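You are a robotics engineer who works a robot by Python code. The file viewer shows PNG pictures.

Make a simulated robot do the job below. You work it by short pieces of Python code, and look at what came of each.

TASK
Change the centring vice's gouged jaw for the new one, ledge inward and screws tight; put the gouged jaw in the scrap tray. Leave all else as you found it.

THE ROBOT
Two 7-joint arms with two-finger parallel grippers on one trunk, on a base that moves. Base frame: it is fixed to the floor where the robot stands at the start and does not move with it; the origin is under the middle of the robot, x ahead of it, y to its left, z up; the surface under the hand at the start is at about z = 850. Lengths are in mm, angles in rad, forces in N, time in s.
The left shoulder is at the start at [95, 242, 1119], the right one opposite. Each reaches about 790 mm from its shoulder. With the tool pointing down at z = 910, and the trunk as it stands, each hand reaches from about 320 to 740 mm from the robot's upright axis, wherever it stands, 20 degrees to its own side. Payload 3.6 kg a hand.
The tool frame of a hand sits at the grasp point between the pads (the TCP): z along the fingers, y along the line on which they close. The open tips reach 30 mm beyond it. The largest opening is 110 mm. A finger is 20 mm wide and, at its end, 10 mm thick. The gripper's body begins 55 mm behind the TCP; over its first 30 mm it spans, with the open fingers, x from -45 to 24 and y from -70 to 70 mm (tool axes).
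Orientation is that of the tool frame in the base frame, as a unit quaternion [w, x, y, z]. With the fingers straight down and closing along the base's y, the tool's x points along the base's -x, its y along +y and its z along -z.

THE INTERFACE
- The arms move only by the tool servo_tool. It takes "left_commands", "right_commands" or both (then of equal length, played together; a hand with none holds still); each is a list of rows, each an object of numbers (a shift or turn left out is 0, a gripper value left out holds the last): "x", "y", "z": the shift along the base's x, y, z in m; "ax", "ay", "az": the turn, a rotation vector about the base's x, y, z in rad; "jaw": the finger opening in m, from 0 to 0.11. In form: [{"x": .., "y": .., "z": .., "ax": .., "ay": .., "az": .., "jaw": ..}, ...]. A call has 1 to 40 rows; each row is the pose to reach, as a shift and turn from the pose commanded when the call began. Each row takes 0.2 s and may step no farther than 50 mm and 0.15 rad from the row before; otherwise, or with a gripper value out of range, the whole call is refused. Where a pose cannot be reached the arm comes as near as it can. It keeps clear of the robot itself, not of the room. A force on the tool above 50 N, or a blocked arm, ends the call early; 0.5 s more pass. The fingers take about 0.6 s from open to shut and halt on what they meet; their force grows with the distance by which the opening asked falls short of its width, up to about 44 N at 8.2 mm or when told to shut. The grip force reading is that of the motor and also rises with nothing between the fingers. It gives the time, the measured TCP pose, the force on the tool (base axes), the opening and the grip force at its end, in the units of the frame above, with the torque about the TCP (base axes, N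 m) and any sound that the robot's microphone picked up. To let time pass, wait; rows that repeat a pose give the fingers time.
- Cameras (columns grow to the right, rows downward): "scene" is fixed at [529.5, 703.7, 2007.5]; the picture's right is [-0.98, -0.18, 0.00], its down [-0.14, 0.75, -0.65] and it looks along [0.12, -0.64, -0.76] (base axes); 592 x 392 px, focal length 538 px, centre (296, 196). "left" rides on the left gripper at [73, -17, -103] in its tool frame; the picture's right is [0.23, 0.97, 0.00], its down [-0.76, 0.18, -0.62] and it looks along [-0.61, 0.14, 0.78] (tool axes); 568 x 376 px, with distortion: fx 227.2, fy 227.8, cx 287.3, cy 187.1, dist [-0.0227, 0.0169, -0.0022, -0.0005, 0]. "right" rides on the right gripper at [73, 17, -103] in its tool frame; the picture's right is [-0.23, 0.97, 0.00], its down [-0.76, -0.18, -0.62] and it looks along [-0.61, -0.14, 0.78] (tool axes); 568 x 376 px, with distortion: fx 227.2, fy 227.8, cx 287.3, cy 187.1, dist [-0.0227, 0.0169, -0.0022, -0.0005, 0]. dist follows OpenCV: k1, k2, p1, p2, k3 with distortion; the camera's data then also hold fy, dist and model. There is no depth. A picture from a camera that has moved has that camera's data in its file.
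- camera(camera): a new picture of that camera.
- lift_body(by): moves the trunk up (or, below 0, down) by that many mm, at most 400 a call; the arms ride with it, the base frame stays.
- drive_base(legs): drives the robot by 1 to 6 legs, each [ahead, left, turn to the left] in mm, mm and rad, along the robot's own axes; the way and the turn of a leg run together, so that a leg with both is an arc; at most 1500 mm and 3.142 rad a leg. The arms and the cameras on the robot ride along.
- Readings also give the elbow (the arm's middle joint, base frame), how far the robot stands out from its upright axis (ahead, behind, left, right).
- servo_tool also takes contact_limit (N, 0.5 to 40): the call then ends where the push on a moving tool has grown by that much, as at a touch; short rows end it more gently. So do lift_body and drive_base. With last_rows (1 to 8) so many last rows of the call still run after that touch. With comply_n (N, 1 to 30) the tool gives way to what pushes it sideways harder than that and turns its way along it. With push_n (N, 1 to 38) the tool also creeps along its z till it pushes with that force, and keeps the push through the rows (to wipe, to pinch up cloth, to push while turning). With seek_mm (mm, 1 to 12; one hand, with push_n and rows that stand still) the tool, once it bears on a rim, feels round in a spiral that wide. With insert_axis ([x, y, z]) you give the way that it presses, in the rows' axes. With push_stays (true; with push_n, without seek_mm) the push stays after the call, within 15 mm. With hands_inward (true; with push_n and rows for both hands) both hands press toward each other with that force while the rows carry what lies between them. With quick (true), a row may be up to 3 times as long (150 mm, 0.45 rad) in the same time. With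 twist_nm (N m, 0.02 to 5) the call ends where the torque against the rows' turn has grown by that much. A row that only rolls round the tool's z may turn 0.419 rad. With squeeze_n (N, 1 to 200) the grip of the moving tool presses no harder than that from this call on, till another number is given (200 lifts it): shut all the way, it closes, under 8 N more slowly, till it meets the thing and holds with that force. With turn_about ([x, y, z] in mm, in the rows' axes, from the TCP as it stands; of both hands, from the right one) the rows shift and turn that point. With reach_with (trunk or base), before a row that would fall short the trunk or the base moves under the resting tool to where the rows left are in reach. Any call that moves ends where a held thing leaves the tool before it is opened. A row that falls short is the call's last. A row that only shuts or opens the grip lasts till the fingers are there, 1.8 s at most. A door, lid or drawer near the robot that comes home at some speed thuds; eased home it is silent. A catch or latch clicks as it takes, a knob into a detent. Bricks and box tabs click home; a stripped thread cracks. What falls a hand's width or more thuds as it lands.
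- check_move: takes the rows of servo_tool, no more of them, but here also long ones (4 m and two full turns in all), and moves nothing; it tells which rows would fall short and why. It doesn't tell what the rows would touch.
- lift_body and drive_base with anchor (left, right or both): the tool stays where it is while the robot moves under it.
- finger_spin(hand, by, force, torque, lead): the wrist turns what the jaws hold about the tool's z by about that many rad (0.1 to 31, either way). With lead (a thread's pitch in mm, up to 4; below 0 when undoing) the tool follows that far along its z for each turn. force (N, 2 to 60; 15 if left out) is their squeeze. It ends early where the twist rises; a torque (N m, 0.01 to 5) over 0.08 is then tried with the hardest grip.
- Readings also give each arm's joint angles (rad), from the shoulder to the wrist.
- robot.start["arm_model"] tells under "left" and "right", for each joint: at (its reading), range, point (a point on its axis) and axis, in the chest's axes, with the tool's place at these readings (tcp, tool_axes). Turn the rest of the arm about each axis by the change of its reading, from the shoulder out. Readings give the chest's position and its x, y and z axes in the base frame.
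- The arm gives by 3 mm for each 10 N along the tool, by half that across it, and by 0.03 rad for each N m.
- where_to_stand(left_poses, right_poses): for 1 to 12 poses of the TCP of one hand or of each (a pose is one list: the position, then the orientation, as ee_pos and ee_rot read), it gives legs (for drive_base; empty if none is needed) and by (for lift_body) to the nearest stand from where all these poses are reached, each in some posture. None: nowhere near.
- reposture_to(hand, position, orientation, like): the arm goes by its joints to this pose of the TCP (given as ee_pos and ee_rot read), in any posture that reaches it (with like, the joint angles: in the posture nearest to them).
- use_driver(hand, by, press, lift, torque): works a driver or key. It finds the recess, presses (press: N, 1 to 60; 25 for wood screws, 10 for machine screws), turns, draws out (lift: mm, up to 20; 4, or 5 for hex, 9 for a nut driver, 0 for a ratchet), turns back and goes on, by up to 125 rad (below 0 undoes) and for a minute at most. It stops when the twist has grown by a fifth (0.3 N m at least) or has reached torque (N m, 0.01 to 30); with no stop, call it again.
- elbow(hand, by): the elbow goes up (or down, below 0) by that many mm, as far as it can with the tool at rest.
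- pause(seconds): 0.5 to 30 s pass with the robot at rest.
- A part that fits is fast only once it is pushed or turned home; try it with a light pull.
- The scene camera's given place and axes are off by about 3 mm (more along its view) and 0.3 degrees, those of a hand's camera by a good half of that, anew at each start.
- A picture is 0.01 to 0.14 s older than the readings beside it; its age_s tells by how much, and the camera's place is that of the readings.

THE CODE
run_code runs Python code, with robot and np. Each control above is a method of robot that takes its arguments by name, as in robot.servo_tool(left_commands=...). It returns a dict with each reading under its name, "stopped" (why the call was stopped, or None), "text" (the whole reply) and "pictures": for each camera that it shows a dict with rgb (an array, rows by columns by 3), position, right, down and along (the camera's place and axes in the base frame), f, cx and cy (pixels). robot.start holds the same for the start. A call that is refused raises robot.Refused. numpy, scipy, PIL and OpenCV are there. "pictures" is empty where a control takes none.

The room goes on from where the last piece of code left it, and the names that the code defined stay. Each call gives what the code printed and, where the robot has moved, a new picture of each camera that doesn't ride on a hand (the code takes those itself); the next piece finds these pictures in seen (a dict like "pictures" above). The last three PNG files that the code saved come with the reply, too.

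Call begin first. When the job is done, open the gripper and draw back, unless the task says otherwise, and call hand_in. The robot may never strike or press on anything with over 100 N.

Request:
begin()

```text
The code runs in /workdir/runs/start0.
time: 0.0
left_ee_pos: [445.5, 184.4, 1128.7]
left_ee_rot: [0.0, -0.001, 1.0, 0.0]
left_contact_force: [-0.2, -0.8, 0.4]
left_torque: [-0.04, -0.03, 0.03]
left_finger_gap: 110.1
left_gripper_force: 0.1
left_joint angles: [2.405, 0.738, -1.7, 1.857, 2.829, -2.133, 1.868]
left_elbow: [302.5, 429.7, 1261.0]
right_ee_pos: [448.5, -192.4, 1058.3]
right_ee_rot: [-0.001, 0.0, 1.0, 0.001]
right_contact_force: [-0.1, 0.6, -0.1]
right_torque: [0.0, 0.02, 0.02]
right_finger_gap: 110.1
right_gripper_force: 0.0
right_joint angles: [2.251, 0.801, -1.712, 1.981, -1.852, 1.99, -2.632]
right_elbow: [311.4, -446.3, 1220.0]
trunk travel left (down, up): [-236.0, 527.0]
robot x, y, heading: [-1.9, 1.1, -0.004]
stands out: [504.0, 270.0, 496.0, 511.0]
chest position: [76.9, -0.4, 1122.7]
chest axes: [[0.9774, 0.0, -0.2115], [0.0, 1.0, 0.0], [0.2115, 0.0, 0.9774]]
at 0 s; pictures: scene
```

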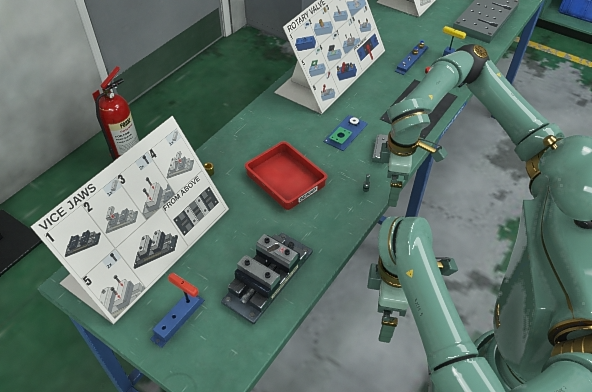

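```python
from PIL import Image
import cv2, json
def save(p,name,s=2,crop=None):
    im=Image.fromarray(p['rgb'] if isinstance(p,dict) else p)
    if crop: im=im.crop(crop)
    im=im.resize((int(im.width*s),int(im.height*s)),Image.LANCZOS); im.save(name)
print(robot.start.keys())
print({k:v for k,v in robot.start['pictures']['scene'].items() if k!='rgb'})
save(robot.start['pictures']['scene'],'s.png',3)
for h in ['left','right']:
    r=robot.camera(camera=h); p=r['pictures'][h]
    print({k:v for k,v in p.items() if k!='rgb'})
    save(p,h+'.png',2)
print(robot.start['arm_model'])
```

```text
dict_keys(['stopped', 'text', 'time', 'left_ee_pos', 'left_ee_rot', 'left_contact_force', 'left_torque', 'left_finger_gap', 'left_gripper_force', 'left_joint angles', 'left_elbow', 'right_ee_pos', 'right_ee_rot', 'right_contact_force', 'right_torque', 'right_finger_gap', 'right_gripper_force', 'right_joint angles', 'right_elbow', 'trunk travel left (down, up)', 'robot x, y, heading', 'stands out', 'chest position', 'chest axes', 'pictures', 'arm_model'])
{'position': array([ 529.5,  703.7, 2007.5]), 'right': array([-0.9835, -0.1807,  0.    ]), 'down': array([-0.1376,  0.749 , -0.6481]), 'along': array([ 0.1171, -0.6374, -0.7615]), 'f': 538.5, 'cx': 296.0, 'cy': 196.0, 'age_s': 0.112}
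{'position': array([ 372.9,  167.3, 1231.5]), 'right': array([-2.281e-01,  9.736e-01,  2.000e-04]), 'down': array([0.7615, 0.1783, 0.6232]), 'along': array([ 0.6067,  0.1423, -0.7821]), 'f': 227.2, 'cx': 287.3, 'cy': 187.1, 'fy': 227.8, 'dist': array([-0.0227,  0.0169, -0.0022, -0.0005,  0.    ]), 'model': 'radial', 'age_s': 0.032}
{'position': array([ 376.4, -175.6, 1160.7]), 'right': array([ 2.262e-01,  9.741e-01, -5.000e-04]), 'down': array([ 0.7627, -0.1768,  0.6221]), 'along': array([ 0.6059, -0.141 , -0.7829]), 'f': 227.2, 'cx': 287.3, 'cy': 187.1, 'fy': 227.8, 'dist': array([-0.0227,  0.0169, -0.0022, -0.0005,  0.    ]), 'model': 'radial', 'age_s': 0.02}
{'left': {'at': [2.40489, 0.73758, -1.69978, 1.85755, 2.82918, -2.13279, 1.86715], 'range': [[-1.15192, 2.96706], [-0.40143, 2.56563], [-2.56563, 2.56563], [0.03491, 2.51327], [-2.86234, 2.86234], [-2.86234, 2.86234], [-3.00197, 3.00197]], 'point': [[19.3, 173.7, 0.2], [19.3, 241.7, 0.2], [65.8, 304.7, 51.5], [190.2, 430.1, 183.2], [243.6, 360.5, 223.6], [318.1, 185.4, 269.9], [329.8, 185.3, 216.1]], 'axis': [[0.0, -1.0, 0.0], [-0.7411, 0.0, 0.6714], [-0.4969, -0.6725, -0.5485], [0.6768, 0.0952, -0.73], [-0.3804, 0.8942, -0.2361], [-0.9157, 0.2524, 0.3126], [-0.2125, 0.0006, 0.9772]], 'slides': [False, False, False, False, False, False, False], 'tcp': [358.5, 185.3, 84.2], 'tool_axes': [[-0.9772, -0.0009, -0.2124], [-0.0008, 1.0, -0.0007], [0.2125, -0.0006, -0.9772]]}, 'right': {'at': [2.25113, 0.80111, -1.71147, 1.98043, -1.85179, 1.98968, -2.63161], 'range': [[-1.15192, 2.96706], [-0.40143, 2.56563], [-2.56563, 2.56563], [0.03491, 2.51327], [-2.86234, 2.86234], [-2.86234, 2.86234], [-3.00197, 3.00197]], 'point': [[19.3, -173.7, 0.2], [19.3, -241.7, 0.2], [69.9, -308.9, 41.2], [206.7, -445.7, 146.7], [262.9, -372.3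, 174.9], [335.8, -192.5, 201.6], [347.4, -192.5, 147.8]], 'axis': [[0.0, -1.0, 0.0], [0.6295, 0.0, -0.777], [0.5407, -0.7181, 0.4381], [-0.5451, 0.0976, 0.8327], [0.3724, 0.918, 0.1362], [-0.3078, 0.7555, -0.5784], [0.2111, -0.0003, -0.9775]], 'slides': [False, False, False, False, False, False, False], 'tcp': [375.9, -192.5, 15.9], 'tool_axes': [[-0.9775, -0.0003, -0.2111], [-0.0002, 1.0, -0.0003], [0.2111, -0.0003, -0.9775]]}}
at 0 s; pictures: s.png, left.png, right.png
```

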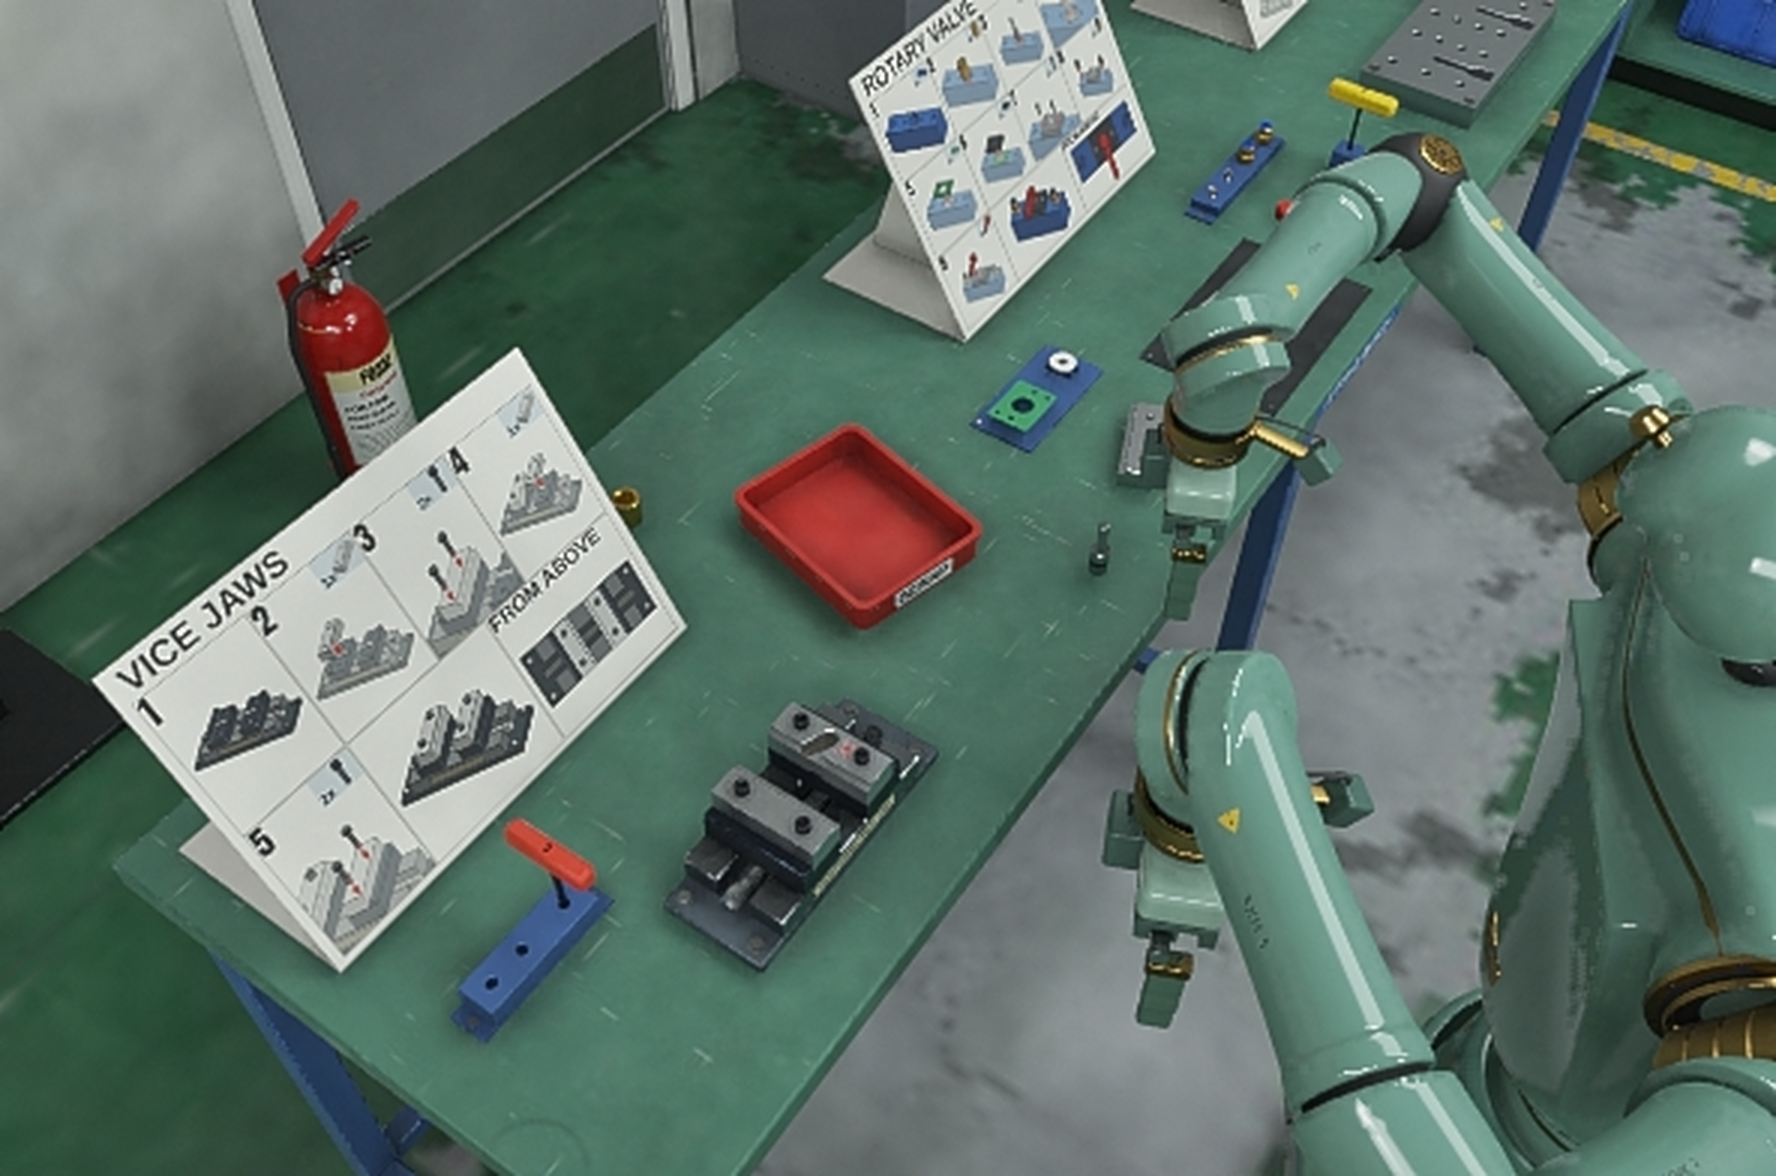

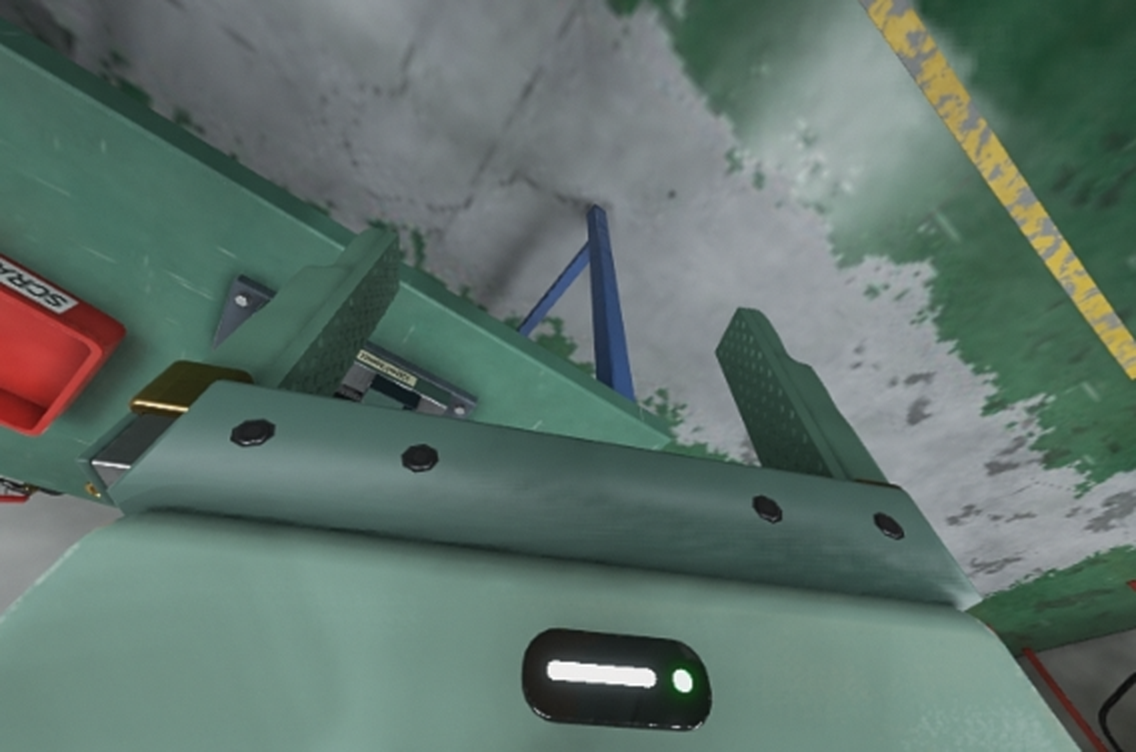

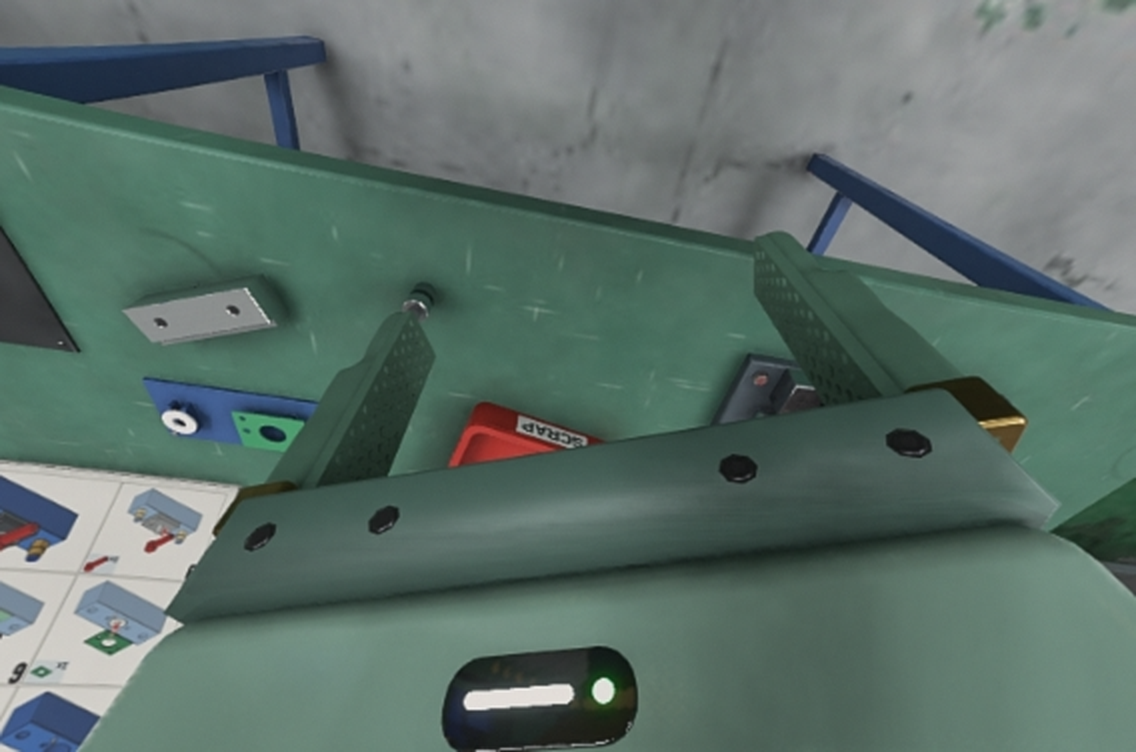

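```python
from scipy.spatial.transform import Rotation as Rot
def ray(p,u,v):
    if 'dist' in p:
        K=np.array([[p['f'],0,p['cx']],[0,p['fy'],p['cy']],[0,0,1.]])
        x,y=cv2.undistortPoints(np.array([[[u,v]]],float),K,np.array(p['dist']))[0,0]
    else:
        x=(u-p['cx'])/p['f']; y=(v-p['cy'])/p['f']
    d=np.array(p['along'])+x*np.array(p['right'])+y*np.array(p['down'])
    return np.array(p['position']),d/np.linalg.norm(d)
def onz(p,u,v,z):
    o,d=ray(p,u,v); return o+d*(z-o[2])/d[2]
def proj(p,X):
    X=np.atleast_2d(np.array(X,float))-p['position']
    c=np.stack([X@p['right'],X@p['down'],X@p['along']],1)
    if 'dist' in p:
        K=np.array([[p['f'],0,p['cx']],[0,p['fy'],p['cy']],[0,0,1.]])
        return cv2.projectPoints(c,np.zeros(3),np.zeros(3),K,np.array(p['dist']))[0][:,0]
    return np.stack([p['cx']+p['f']*c[:,0]/c[:,2],p['cy']+p['f']*c[:,1]/c[:,2]],1)
def tri(obs):
    A=np.zeros((3,3));b=np.zeros(3)
    for p,u,v in obs:
        o,d=ray(p,u,v);M=np.eye(3)-np.outer(d,d);A+=M;b+=M@o
    X=np.linalg.solve(A,b)
    return X,[np.round(proj(p,X)[0]-[u,v],1) for p,u,v in obs]
np.set_printoptions(precision=2,suppress=True,linewidth=160)
S0=robot.start['pictures']['scene']
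for n,(u,v,z) in dict(edge1=(760,1160,850),edge2=(1160,630,850),edge3=(1620,20,850),back1=(115,862,850),back2=(780,290,850),
   viceA=(665,907,855),viceB=(762,967,855),viceC=(938,752,855),s1=(741,787,925),s2=(802,824,925),s3=(799,721,925),s4=(862,755,925),
   key=(549,853,980),keyhole=(563,903,880),h1=(521,949,880),h2=(491,983,880),tray=(858,520,860),bolt=(1098,567,850),jaw=(1140,445,870),
   sign1=(341,970,850),sign2=(686,628,850),nut=(625,505,860)).items():
    print(n,onz(S0,u/3,v/3,z))
save(S0,'a.png',8,(200,220,330,335))
save(S0,'b.png',6,(20,105,240,335))
```

```text
edge1 [700.39 285.68 850.  ]
edge2 [ 452.07 -260.48  850.  ]
edge3 [  -78.18 -1427.7    850.  ]
back1 [1279.13  140.64  850.  ]
back2 [ 904.96 -672.94  850.  ]
viceA [821.93 101.77 855.  ]
viceB [733.28 139.04 855.  ]
viceC [630.77 -86.13 855.  ]
s1 [773.5   23.46 925.  ]
s2 [718.34  48.31 925.  ]
s3 [741.99 -47.92 925.  ]
s4 [684.6  -24.15 925.  ]
key [885.78 139.38 980.  ]
keyhole [895.39 125.9  880.  ]
h1 [914.87 170.04 880.  ]
h2 [928.   201.38 880.  ]
tray [ 750.11 -336.51  860.  ]
bolt [ 515.73 -327.07  850.  ]
jaw [ 490.51 -478.64  870.  ]
sign1 [1057.88  198.68  850.  ]
sign2 [ 881.82 -183.93  850.  ]
nut [ 977.47 -315.    860.  ]
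at 0 s; pictures: a.png, b.png
```

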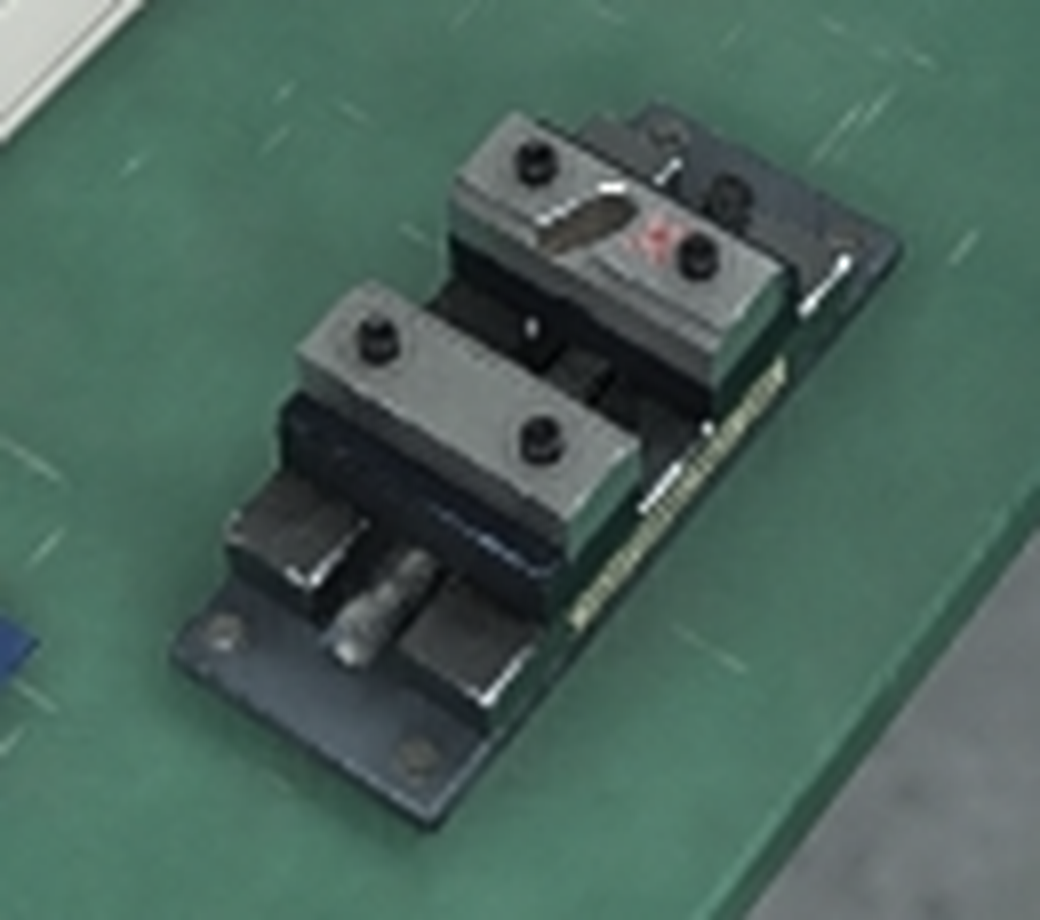

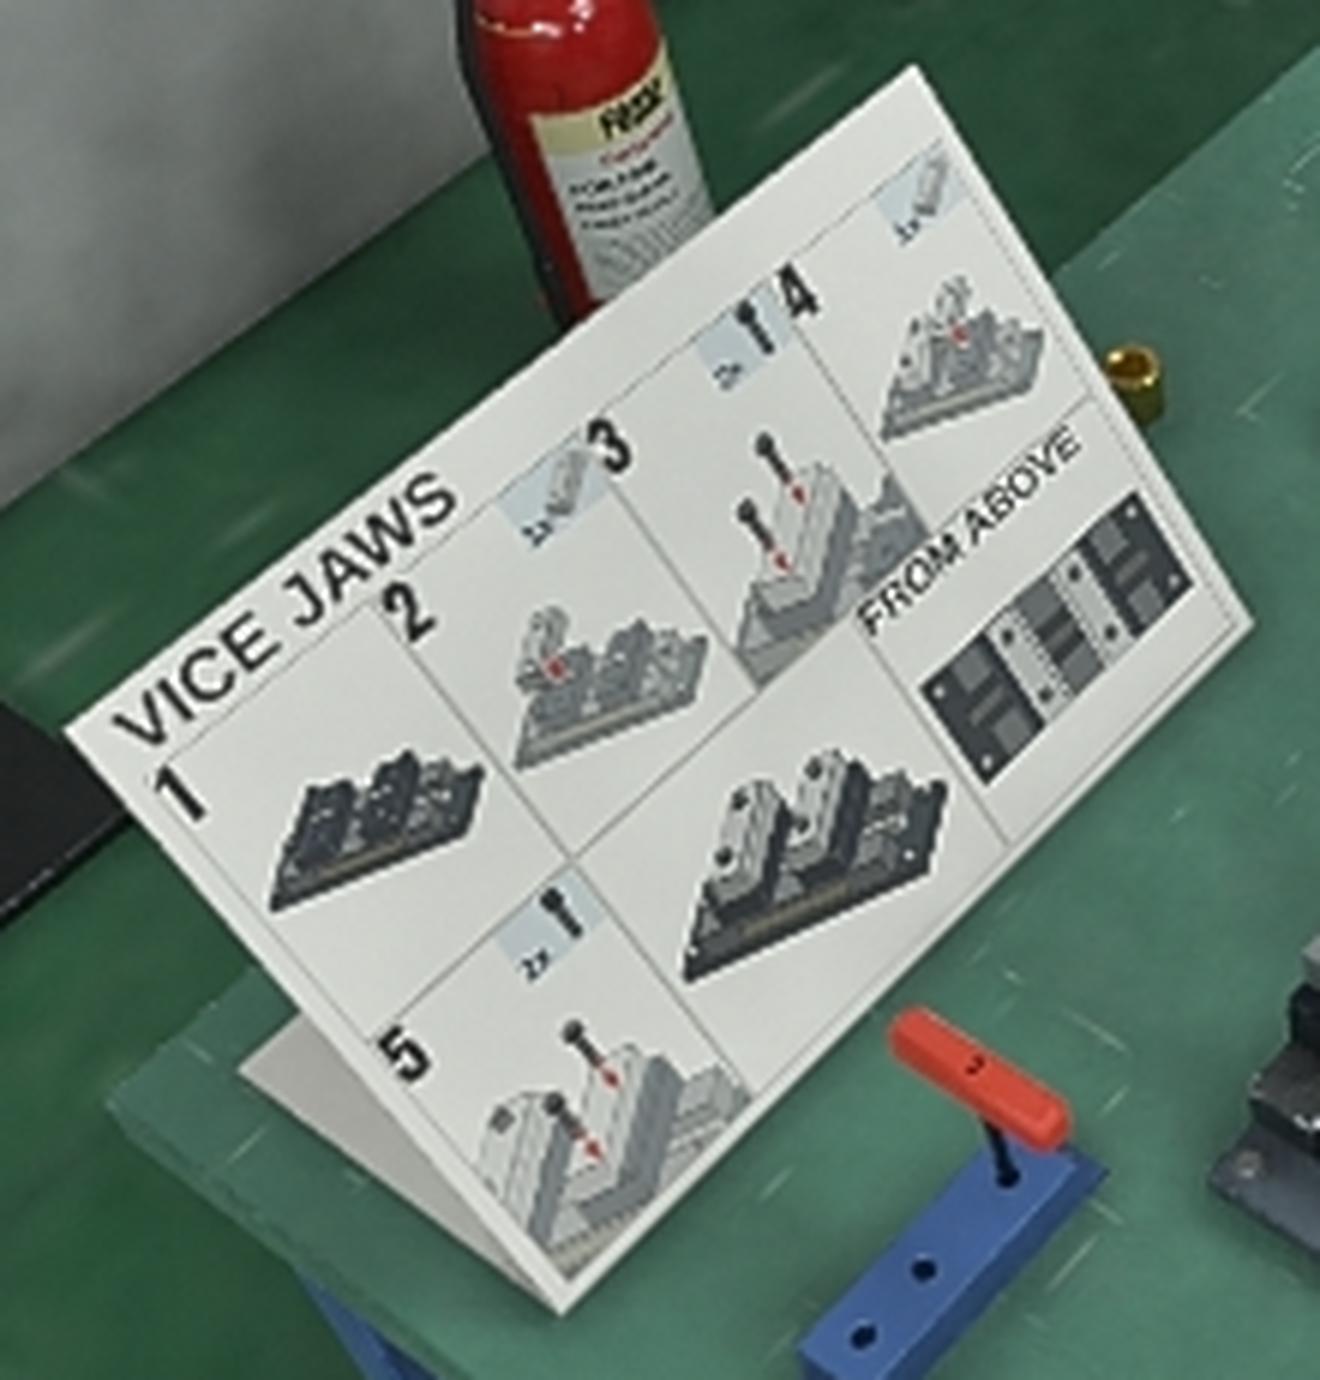

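```python
def show(r,keys=None):
    for k,v in r.items():
        if k in('text','pictures','arm_model'): continue
        if keys and not any(x in k for x in keys): continue
        print(k,v)
r=robot.drive_base(legs=[[0,0,-0.423],[0,310,0],[150,0,0]])
print(r['text'])
```

```text
time: 5.8
left_ee_pos: [752.7, 210.5, 1128.9]
left_ee_rot: [0.0, 0.21, 0.978, 0.0]
left_contact_force: [0.0, -0.7, -0.2]
left_torque: [0.01, 0.01, -0.01]
left_finger_gap: 110.1
left_gripper_force: 0.1
left_joint angles: [2.405, 0.738, -1.7, 1.857, 2.829, -2.133, 1.866]
left_elbow: [723.4, 492.6, 1262.2]
right_ee_pos: [597.9, -135.0, 1058.2]
right_ee_rot: [-0.001, 0.21, 0.978, -0.001]
right_contact_force: [0.9, 0.3, -0.4]
right_torque: [-0.02, 0.01, 0.02]
right_finger_gap: 110.1
right_gripper_force: 0.0
right_joint angles: [2.251, 0.801, -1.712, 1.979, -1.852, 1.99, -2.634]
right_elbow: [366.7, -306.7, 1223.1]
trunk travel left (down, up): [-236.0, 527.0]
robot x, y, heading: [272.2, 227.7, -0.429]
stands out: [504.0, 295.0, 496.0, 511.0]
chest position: [338.7, 193.7, 1121.4]
chest axes: [[0.8906, -0.4028, -0.2112], [0.4121, 0.9111, 0.0], [0.1924, -0.087, 0.9774]]
at 6 s; pictures: scene
```

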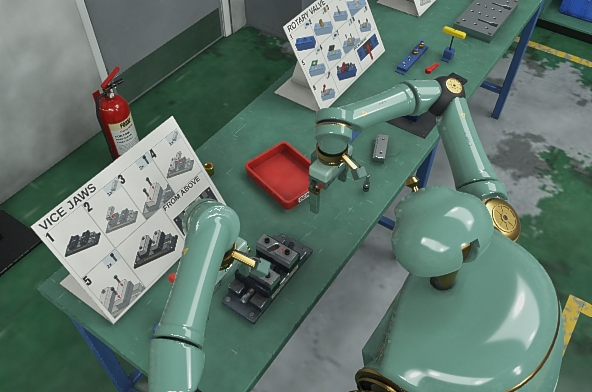

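```python
TH=-0.427
A=np.array([np.cos(TH),np.sin(TH),0]);B=np.array([-np.sin(TH),np.cos(TH),0]);Z=np.array([0,0,1.])
def W(a,b,z): return a*A+b*B+z*Z
def AB(X): X=np.array(X,float); return np.stack([X@A,X@B,X@Z],-1)
def Rd(yaw=0,tilt=0):
    # yaw relative to bench; tilt>0 swings fingers toward camera side (camera looks more down)
    return Rot.from_rotvec([0,0,TH+yaw])*Rot.from_matrix(np.diag([-1.,1,-1]))*Rot.from_rotvec([0,tilt,0])
def q2R(q): return Rot.from_quat([q[1],q[2],q[3],q[0]])
def R2q(R): q=R.as_quat(); return [float(q[3]),float(q[0]),float(q[1]),float(q[2])]
ST={'r':r}
def upd(r):
    if 'left_ee_pos' in r: ST['r']=r
    return r
def pose(h): r=ST['r']; return np.array(r[h+'_ee_pos'],float),q2R(r[h+'_ee_rot'])
def brief(h,r=None):
    r=r or ST['r']; p,R=pose(h)
    e=(R*Rd().inv()).as_rotvec()
    print(h,'t',r['time'],'abz',AB(p),'rot',np.round(AB(e),3).tolist(),'F',AB(r[h+'_contact_force']),'T',AB(r[h+'_torque']),'gap',r[h+'_finger_gap'],'gf',r[h+'_gripper_force'],'stop:',r['stopped'])
def mkrows(d,rv,step=35,astep=0.12,jaw=None,n=None):
    n=n or max(1,int(np.ceil(max(np.linalg.norm(d)/step,np.linalg.norm(rv)/astep))))
    rows=[]
    for i in range(1,n+1):
        s=i/n
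        row=dict(x=d[0]*s/1000,y=d[1]*s/1000,z=d[2]*s/1000,ax=rv[0]*s,ay=rv[1]*s,az=rv[2]*s)
        row={k:float(v) for k,v in row.items()}
        if jaw is not None: row['jaw']=jaw/1000
        rows.append(row)
    return rows
def extra(r):
    ls=[l for l in r['text'].split('\n') if not any(l.startswith(k) for k in ('time','left_','right_','trunk travel','robot x','stands out','chest '))]
    if ls: print('  >>',' | '.join(ls))
def rel(h,d,rv=(0,0,0),step=35,astep=0.12,jaw=None,hold=0,quiet=False,**kw):
    rows=mkrows(np.array(d,float),np.array(rv,float),step,astep,jaw); rows+= [rows[-1]]*hold
    r=upd(robot.servo_tool(**{h+'_commands':rows},**kw))
    if not quiet or r['stopped']: brief(h); extra(r)
    return r
def delta(h,P,R=None):
    p,R0=pose(h)
    return np.array(P)-p,(np.zeros(3) if R is None else (R*R0.inv()).as_rotvec())
def go(h,P,R=None,**kw):
    d,rv=delta(h,P,R); return rel(h,d,rv,**kw)
def chk(h,P,R=None):
    d,rv=delta(h,P,R); r=robot.check_move(**{h+'_commands':mkrows(d,rv)}); print(r['text']); return r
def jaw(h,w,n=3,**kw):
    r=upd(robot.servo_tool(**{h+'_commands':[{'jaw':w/1000}]*n},**kw)); brief(h); extra(r); return r
PICS={}
def cam(h,name=None,s=2,crop=None):
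    r=robot.camera(camera=h); p=r['pictures'][h]
    if name: PICS[name]=p; save(p,name+'.png',s,crop)
    return p
chk('right',W(650,270,1050),Rd())
chk('left',W(650,500,1130),Rd())
r=go('right',W(650,270,1058),Rd())
print(r['pictures'].keys())
cam('right','v1');cam('left','k1')
```

```text
every row is in reach
every row is in reach
right t 8.0 abz [ 651.7   271.91 1059.9 ] rot [-0.002, 0.002, 0.004] F [ 0.22 -0.01  0.7 ] T [ 0.04 -0.01  0.  ] gap 110.1 gf 0.2 stop: None
  >> right joints allow a turn about the tool's z of: [5.934, -0.349]
dict_keys([])
at 8 s; pictures: scene, v1.png, k1.png
```

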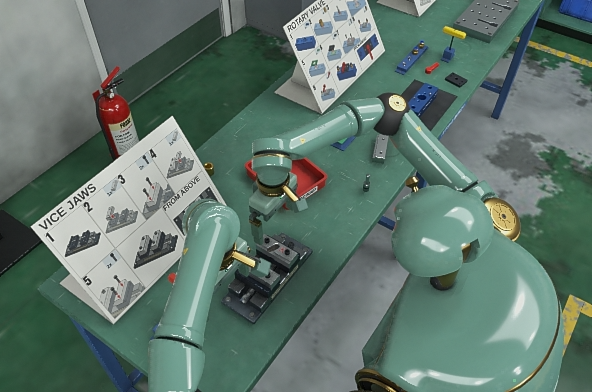

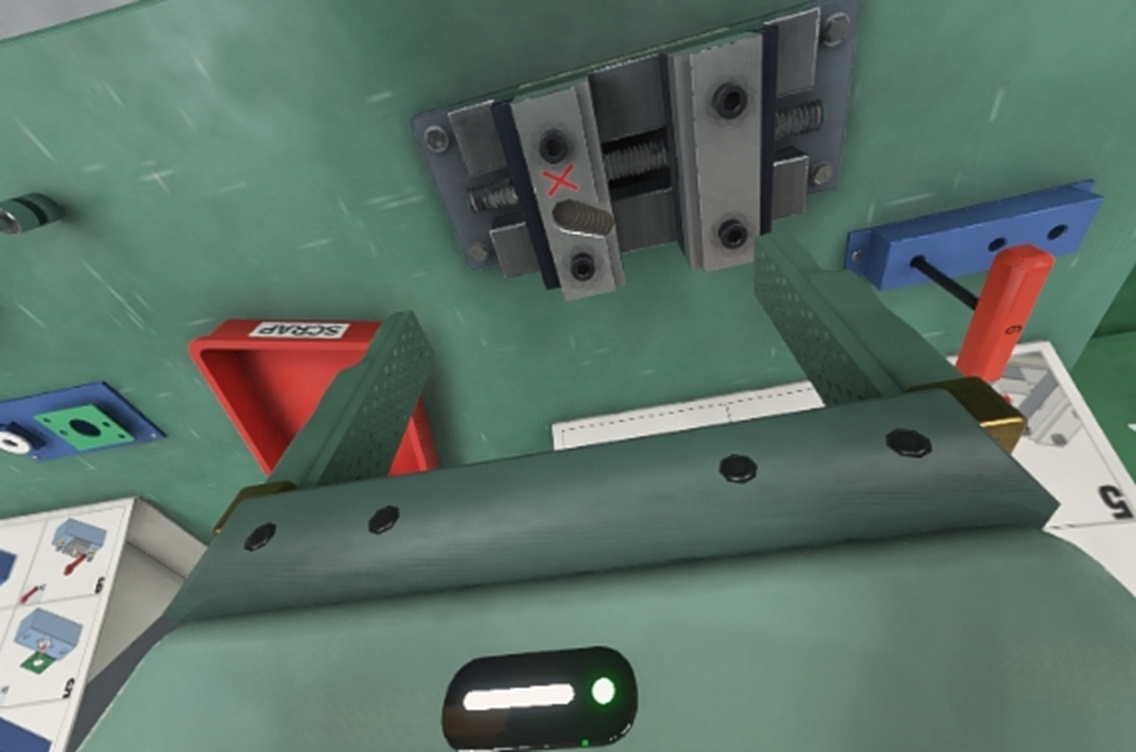

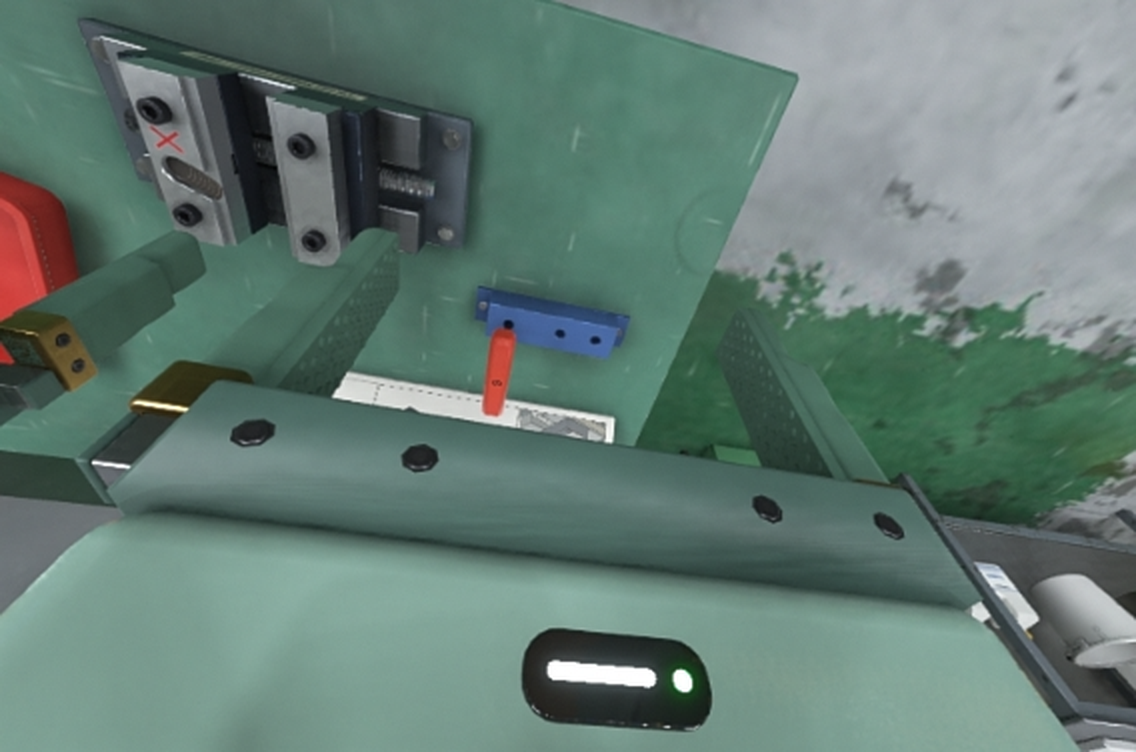

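```python
go('right',W(660,260,985),Rd()); cam('right','v2',3,(130,0,480,230))
go('right',W(700,230,985),Rd()); cam('right','v3',3,(130,0,480,230))
go('right',W(640,320,985),Rd()); cam('right','v4',3,(130,0,480,230))
```

```text
right t 9.1 abz [659.99 258.54 982.  ] rot [0.002, -0.002, -0.006] F [-0.14 -0.17 -0.1 ] T [ 0.01  0.02 -0.02] gap 110.1 gf 0.1 stop: None
  >> right joints allow a turn about the tool's z of: [5.934, -0.524]
right t 10.6 abz [697.64 231.07 984.3 ] rot [0.002, -0.002, 0.004] F [0.6 0.6 0.1] T [-0.   -0.01 -0.02] gap 110.1 gf 0.0 stop: None
  >> right joints allow a turn about the tool's z of: [6.109, -0.349]
right t 11.9 abz [640.76 318.9  986.7 ] rot [-0.004, 0.001, -0.004] F [-0.08  0.18  0.4 ] T [ 0.02  0.01 -0.04] gap 110.1 gf 0.1 stop: None
  >> right joints allow a turn about the tool's z of: [5.76, -0.698]
at 12 s; pictures: scene, v2.png, v3.png, v4.png
```

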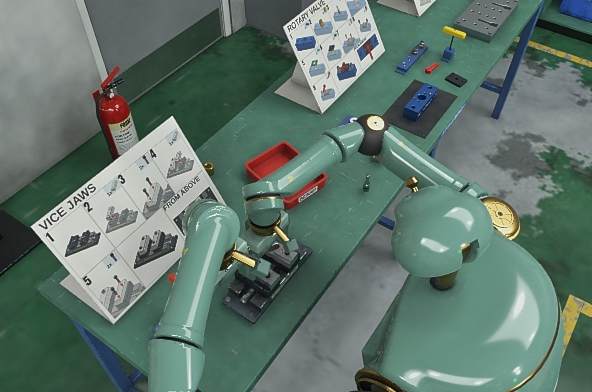

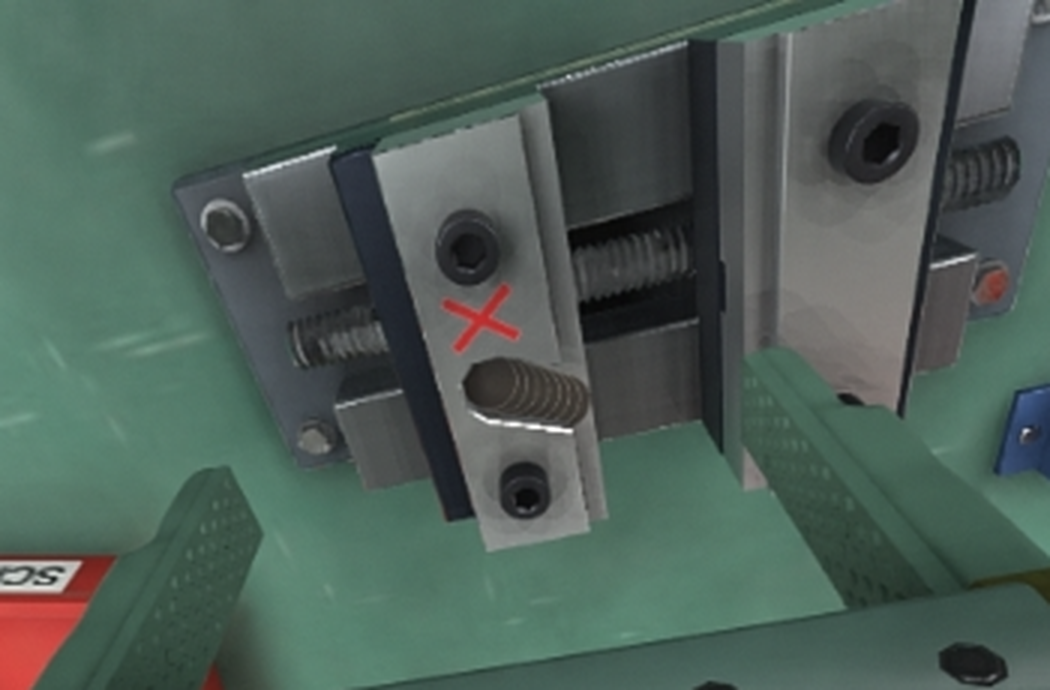

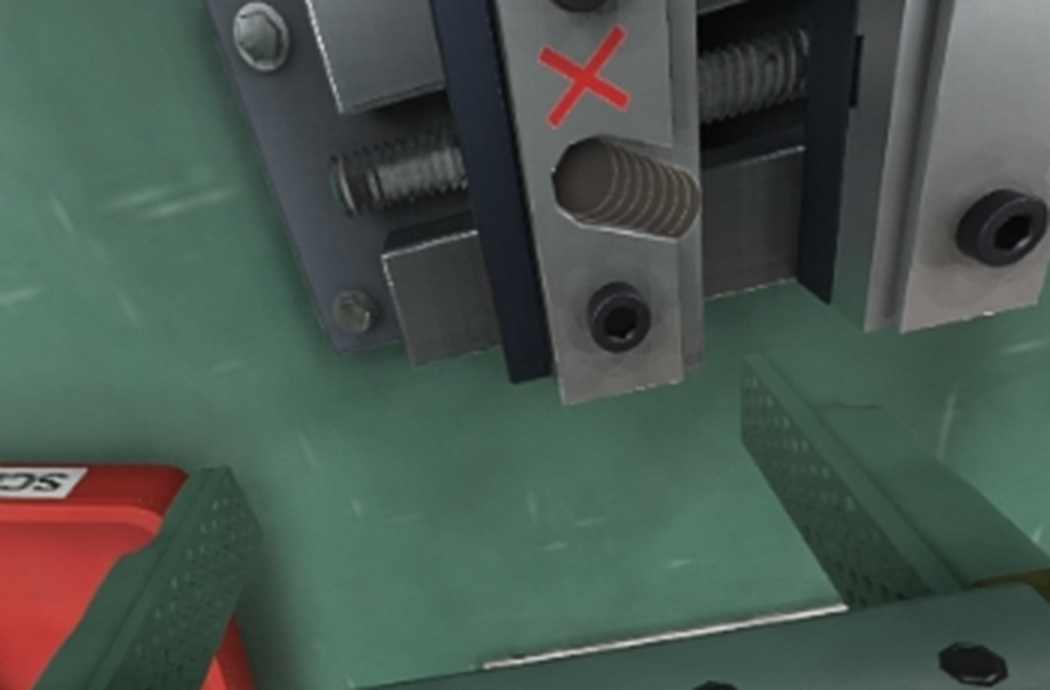

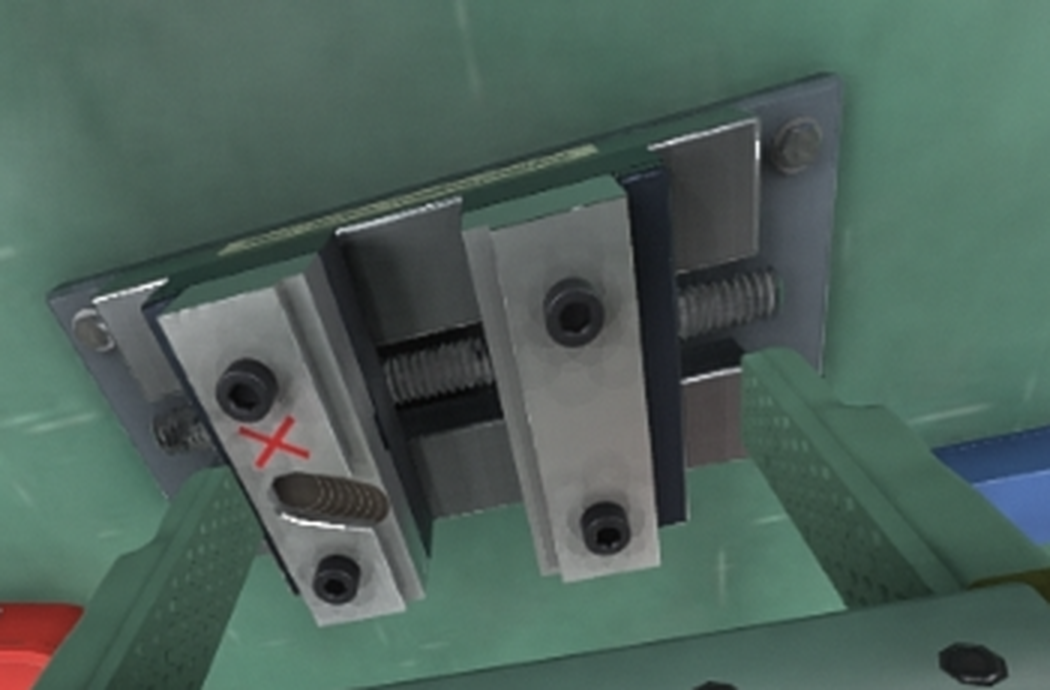

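```python
def c3(n,x,y): return (PICS[n],130+x/3,y/3)
def c2(n,x,y): return (PICS[n],x/2,y/2)
def T(name,obs):
    X,res=tri(obs); print(name,AB(X),[r.tolist() for r in res]); return X
T('near screw',[c3('v2',466,251),c3('v4',243,394),c2('v1',553,148)])
T('far screw',[c3('v2',525,498),c3('v3',621,323),c3('v4',336,585),c2('v1',582,268)])
T('X',[c3('v2',481,319),c3('v3',585,78),c3('v4',275,443),c2('v1',561,180)])
T('far outer corner',[c3('v2',486,551),c3('v3',563,405),c3('v4',319,627)])
T('far inner corner',[c3('v2',589,532),c3('v3',682,381),c3('v4',405,611)])
T('far ledge corner',[c3('v2',607,517),c3('v3',704,362),c3('v4',425,596)])
T('near outer corner',[c3('v2',373,155),c3('v4',158,318)])
T('near inner corner',[c3('v2',518,114),c3('v4',274,287)])
T('other near screw',[c3('v2',882,144),c3('v4',575,317),c2('v1',732,101)])
T('other far screw',[c3('v3',1013,233),c3('v4',606,535),c2('v1',735,236)])
T('slide far outer',[c3('v2',446,521),c3('v3',512,383)])
T('base bolt',[c3('v2',223,226),c3('v3',260,36),c3('v4',90,332)])
T('base corner',[c3('v2',172,190),c3('v4',47,298)])
def ortho(p,a0,b0,z,half=60,s=8,grid=10,name=None,marks=()):
    ha,hb=(half,half) if np.isscalar(half) else half
    # image: up = +a, left = +b
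    aa=a0+ha-(np.arange(int(2*ha*s))+.5)/s; bb=b0+hb-(np.arange(int(2*hb*s))+.5)/s
    Ag,Bg=np.meshgrid(aa,bb,indexing='ij')
    X=Ag.reshape(-1,1)*A+Bg.reshape(-1,1)*B+z*Z
    uv=fproj(p,X).reshape(Ag.shape+(2,)).astype(np.float32)-0.5
    im=cv2.remap(p['rgb'],uv[...,0],uv[...,1],cv2.INTER_CUBIC)
    raw=im.copy()
    if grid:
        ov=im.copy()
        for a in np.arange(np.ceil((a0-ha)/grid)*grid,a0+ha,grid):
            y=int((a0+ha-a)*s); cv2.line(ov,(0,y),(im.shape[1],y),(255,255,0),1); cv2.putText(im,'%d'%a,(2,y-2),0,0.45,(255,255,0),1);cv2.putText(ov,'%d'%a,(2,y-2),0,0.45,(255,255,0),1)
        for b in np.arange(np.ceil((b0-hb)/grid)*grid,b0+hb,grid):
            x=int((b0+hb-b)*s); cv2.line(ov,(x,0),(x,im.shape[0]),(255,255,0),1); cv2.putText(im,'%d'%b,(x+2,14),0,0.45,(255,255,0),1);cv2.putText(ov,'%d'%b,(x+2,14),0,0.45,(255,255,0),1)
        im=cv2.addWeighted(ov,0.3,im,0.7,0)
    for m in marks:
        c=(int((b0+hb-m[1])*s),int((a0+ha-m[0])*s)); cv2.drawMarker(im,c,(0,255,255),0,10,1)
        if len(m)>2: cv2.circle(im,c,int(m[2]*s),(0,255,255),1)
    if name: Image.fromarray(im).save(name+'.png')
    return im
def fproj(p,X):
    X=np.atleast_2d(np.array(X,float))-p['position']
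    zc=X@p['along']; x=X@p['right']/zc; y=X@p['down']/zc
    if 'dist' in p:
        k1,k2,p1,p2,k3=p['dist']; r2=x*x+y*y; g=1+k1*r2+k2*r2*r2+k3*r2**3
        x,y=x*g+2*p1*x*y+p2*(r2+2*x*x),y*g+p1*(r2+2*y*y)+2*p2*x*y
    return np.stack([p['cx']+p['f']*x,p['cy']+p.get('fy',p['f'])*y],1)
```

```text
near screw [625.42 266.51 938.72] [[1.6, 0.5], [1.2, 1.0], [-1.9, -1.3]]
far screw [684.05 267.69 942.03] [[1.6, -1.0], [-0.6, 1.4], [-0.1, 0.7], [-0.8, -0.8]]
X [640.12 266.68 936.12] [[2.1, -0.4], [0.2, 2.2], [-0.1, 0.6], [-1.5, -1.4]]
far outer corner [703.12 253.11 935.68] [[1.2, -0.7], [-0.4, 0.9], [-0.8, -0.0]]
far inner corner [703.2  281.66 935.66] [[0.7, -0.8], [-0.4, 0.7], [-0.4, 0.2]]
far ledge corner [701.96 287.79 931.66] [[1.2, -1.3], [-0.5, 1.2], [-0.8, 0.2]]
near outer corner [605.11 251.52 931.34] [[0.1, 0.1], [-0.1, -0.1]]
near inner corner [604.99 280.78 931.58] [[-0.0, -0.1], [0.0, 0.1]]
other near screw [625.09 345.95 939.52] [[0.1, 0.7], [1.1, 0.8], [-1.0, -1.1]]
other far screw [683.23 345.51 943.35] [[-0.1, 1.4], [0.8, 0.8], [-0.7, -1.4]]
slide far outer [698.66 241.84 924.98] [[0.5, 0.2], [-0.6, -0.3]]
base bolt [617.96 195.17 871.13] [[1.1, -0.6], [-0.8, 0.4], [-0.4, 0.2]]
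base corner [607.71 177.19 854.23] [[0.1, 0.1], [-0.1, -0.1]]
at 12 s; pictures: none, as the robot has not moved
```

```python
def fine(h,P,R=None,tol=0.4,n=3,quiet=False,**kw):
    r=go(h,P,R,quiet=True,hold=1,**kw)
    for i in range(n):
        if r['stopped']: break
        d,rv=delta(h,P,R)
        if np.linalg.norm(d)<tol and np.linalg.norm(rv)<0.004: break
        r=rel(h,d,rv,quiet=True,hold=1,**{k:v for k,v in kw.items() if k in('contact_limit',)})
    if not quiet: brief(h)
    return r
def snap(h,name=None,s=2,crop=None,wait=0.5):
    if wait: upd(robot.pause(seconds=wait))
    r=robot.camera(camera=h); p=r['pictures'][h]; p['tcp']=pose(h); p['hand']=h
    if name:
        PICS[name]=p
        if s: save(p,name+'.png',s,crop)
    return p
CAL=[]
def calshot(h,a,b,z,yaw,tilt=0):
    go(h,W(a,b,z),Rd(yaw,tilt),quiet=True); r0=pose(h)
    p=snap(h); brief(h); print('   drift',AB(pose(h)[0]-r0[0])); CAL.append(p); return p
for x in [(650,267,985,0),(615,240,985,0),(660,300,1030,0),(660,250,985,-0.8),(645,250,985,-1.57),(680,260,1010,-1.57),(630,250,990,-2.3),(650,267,985,-3.1),(670,290,1020,-3.1)]:
    calshot('right',*x)
def montage(ims,name,cols=3,s=1):
    ims=[i['rgb'] if isinstance(i,dict) else i for i in ims]
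    while len(ims)%cols: ims.append(np.zeros_like(ims[0]))
    m=np.vstack([np.hstack(ims[i:i+cols]) for i in range(0,len(ims),cols)]); save(m,name+'.png',s)
montage(CAL,'m')
```

```text
right t 13.2 abz [651.54 267.44 984.1 ] rot [0.0, 0.0, -0.004] F [-0.07 -0.58 -0.3 ] T [-0.02 -0.02  0.  ] gap 110.1 gf 0.1 stop: None
   drift [ 1.41  0.53 -1.4 ]
right t 14.4 abz [612.99 241.33 981.7 ] rot [0.003, 0.003, 0.006] F [ 0.58 -0.07 -0.2 ] T [-0.01  0.   -0.01] gap 110.1 gf 0.0 stop: None
   drift [-0.04  0.09 -0.2 ]
right t 16.0 abz [ 661.41  301.05 1034.2 ] rot [0.006, 0.001, -0.002] F [ 0.82  0.37 -1.1 ] T [-0.03  0.02  0.  ] gap 110.1 gf 0.0 stop: None
   drift [-0.18 -0.08 -0.2 ]
right t 18.3 abz [659.15 246.85 986.1 ] rot [-0.006, 0.001, -0.803] F [-0.12  0.5  -0.1 ] T [ 0.04  0.03 -0.03] gap 110.1 gf 0.2 stop: None
   drift [0.14 0.17 0.  ]
right t 20.5 abz [645.35 251.11 986.1 ] rot [-0.004, -0.003, -1.567] F [-0.49  0.11  0.  ] T [0. 0. 0.] gap 110.1 gf 0.0 stop: None
   drift [0.09 0.04 0.1 ]
right t 21.8 abz [ 678.05  260.61 1008.6 ] rot [0.005, 0.008, -1.564] F [ 0.37 -0.82  0.2 ] T [0.   0.02 0.01] gap 110.1 gf 0.0 stop: None
   drift [-0.14 -0.17 -0.3 ]
right t 24.1 abz [633.41 249.09 990.8 ] rot [-0.004, -0.004, -2.304] F [ 0.16 -0.59  1.  ] T [0.   0.01 0.02] gap 110.1 gf 0.1 stop: None
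   drift [ 0.22 -0.01  0.  ]
right t 26.4 abz [649.55 267.96 984.3 ] rot [-0.002, -0.004, -3.099] F [ 0.09  0.04 -0.3 ] T [0.   0.01 0.  ] gap 110.1 gf 0.0 stop: None
   drift [ 0.36  0.17 -0.2 ]
right t 27.7 abz [ 670.28  289.04 1022.  ] rot [0.001, -0.003, -3.101] F [-1.12 -1.17  0.6 ] T [-0.03 -0.01 -0.02] gap 110.1 gf 0.2 stop: None
   drift [ 0.04 -0.09 -0.1 ]
at 28 s; pictures: scene, m.png
```

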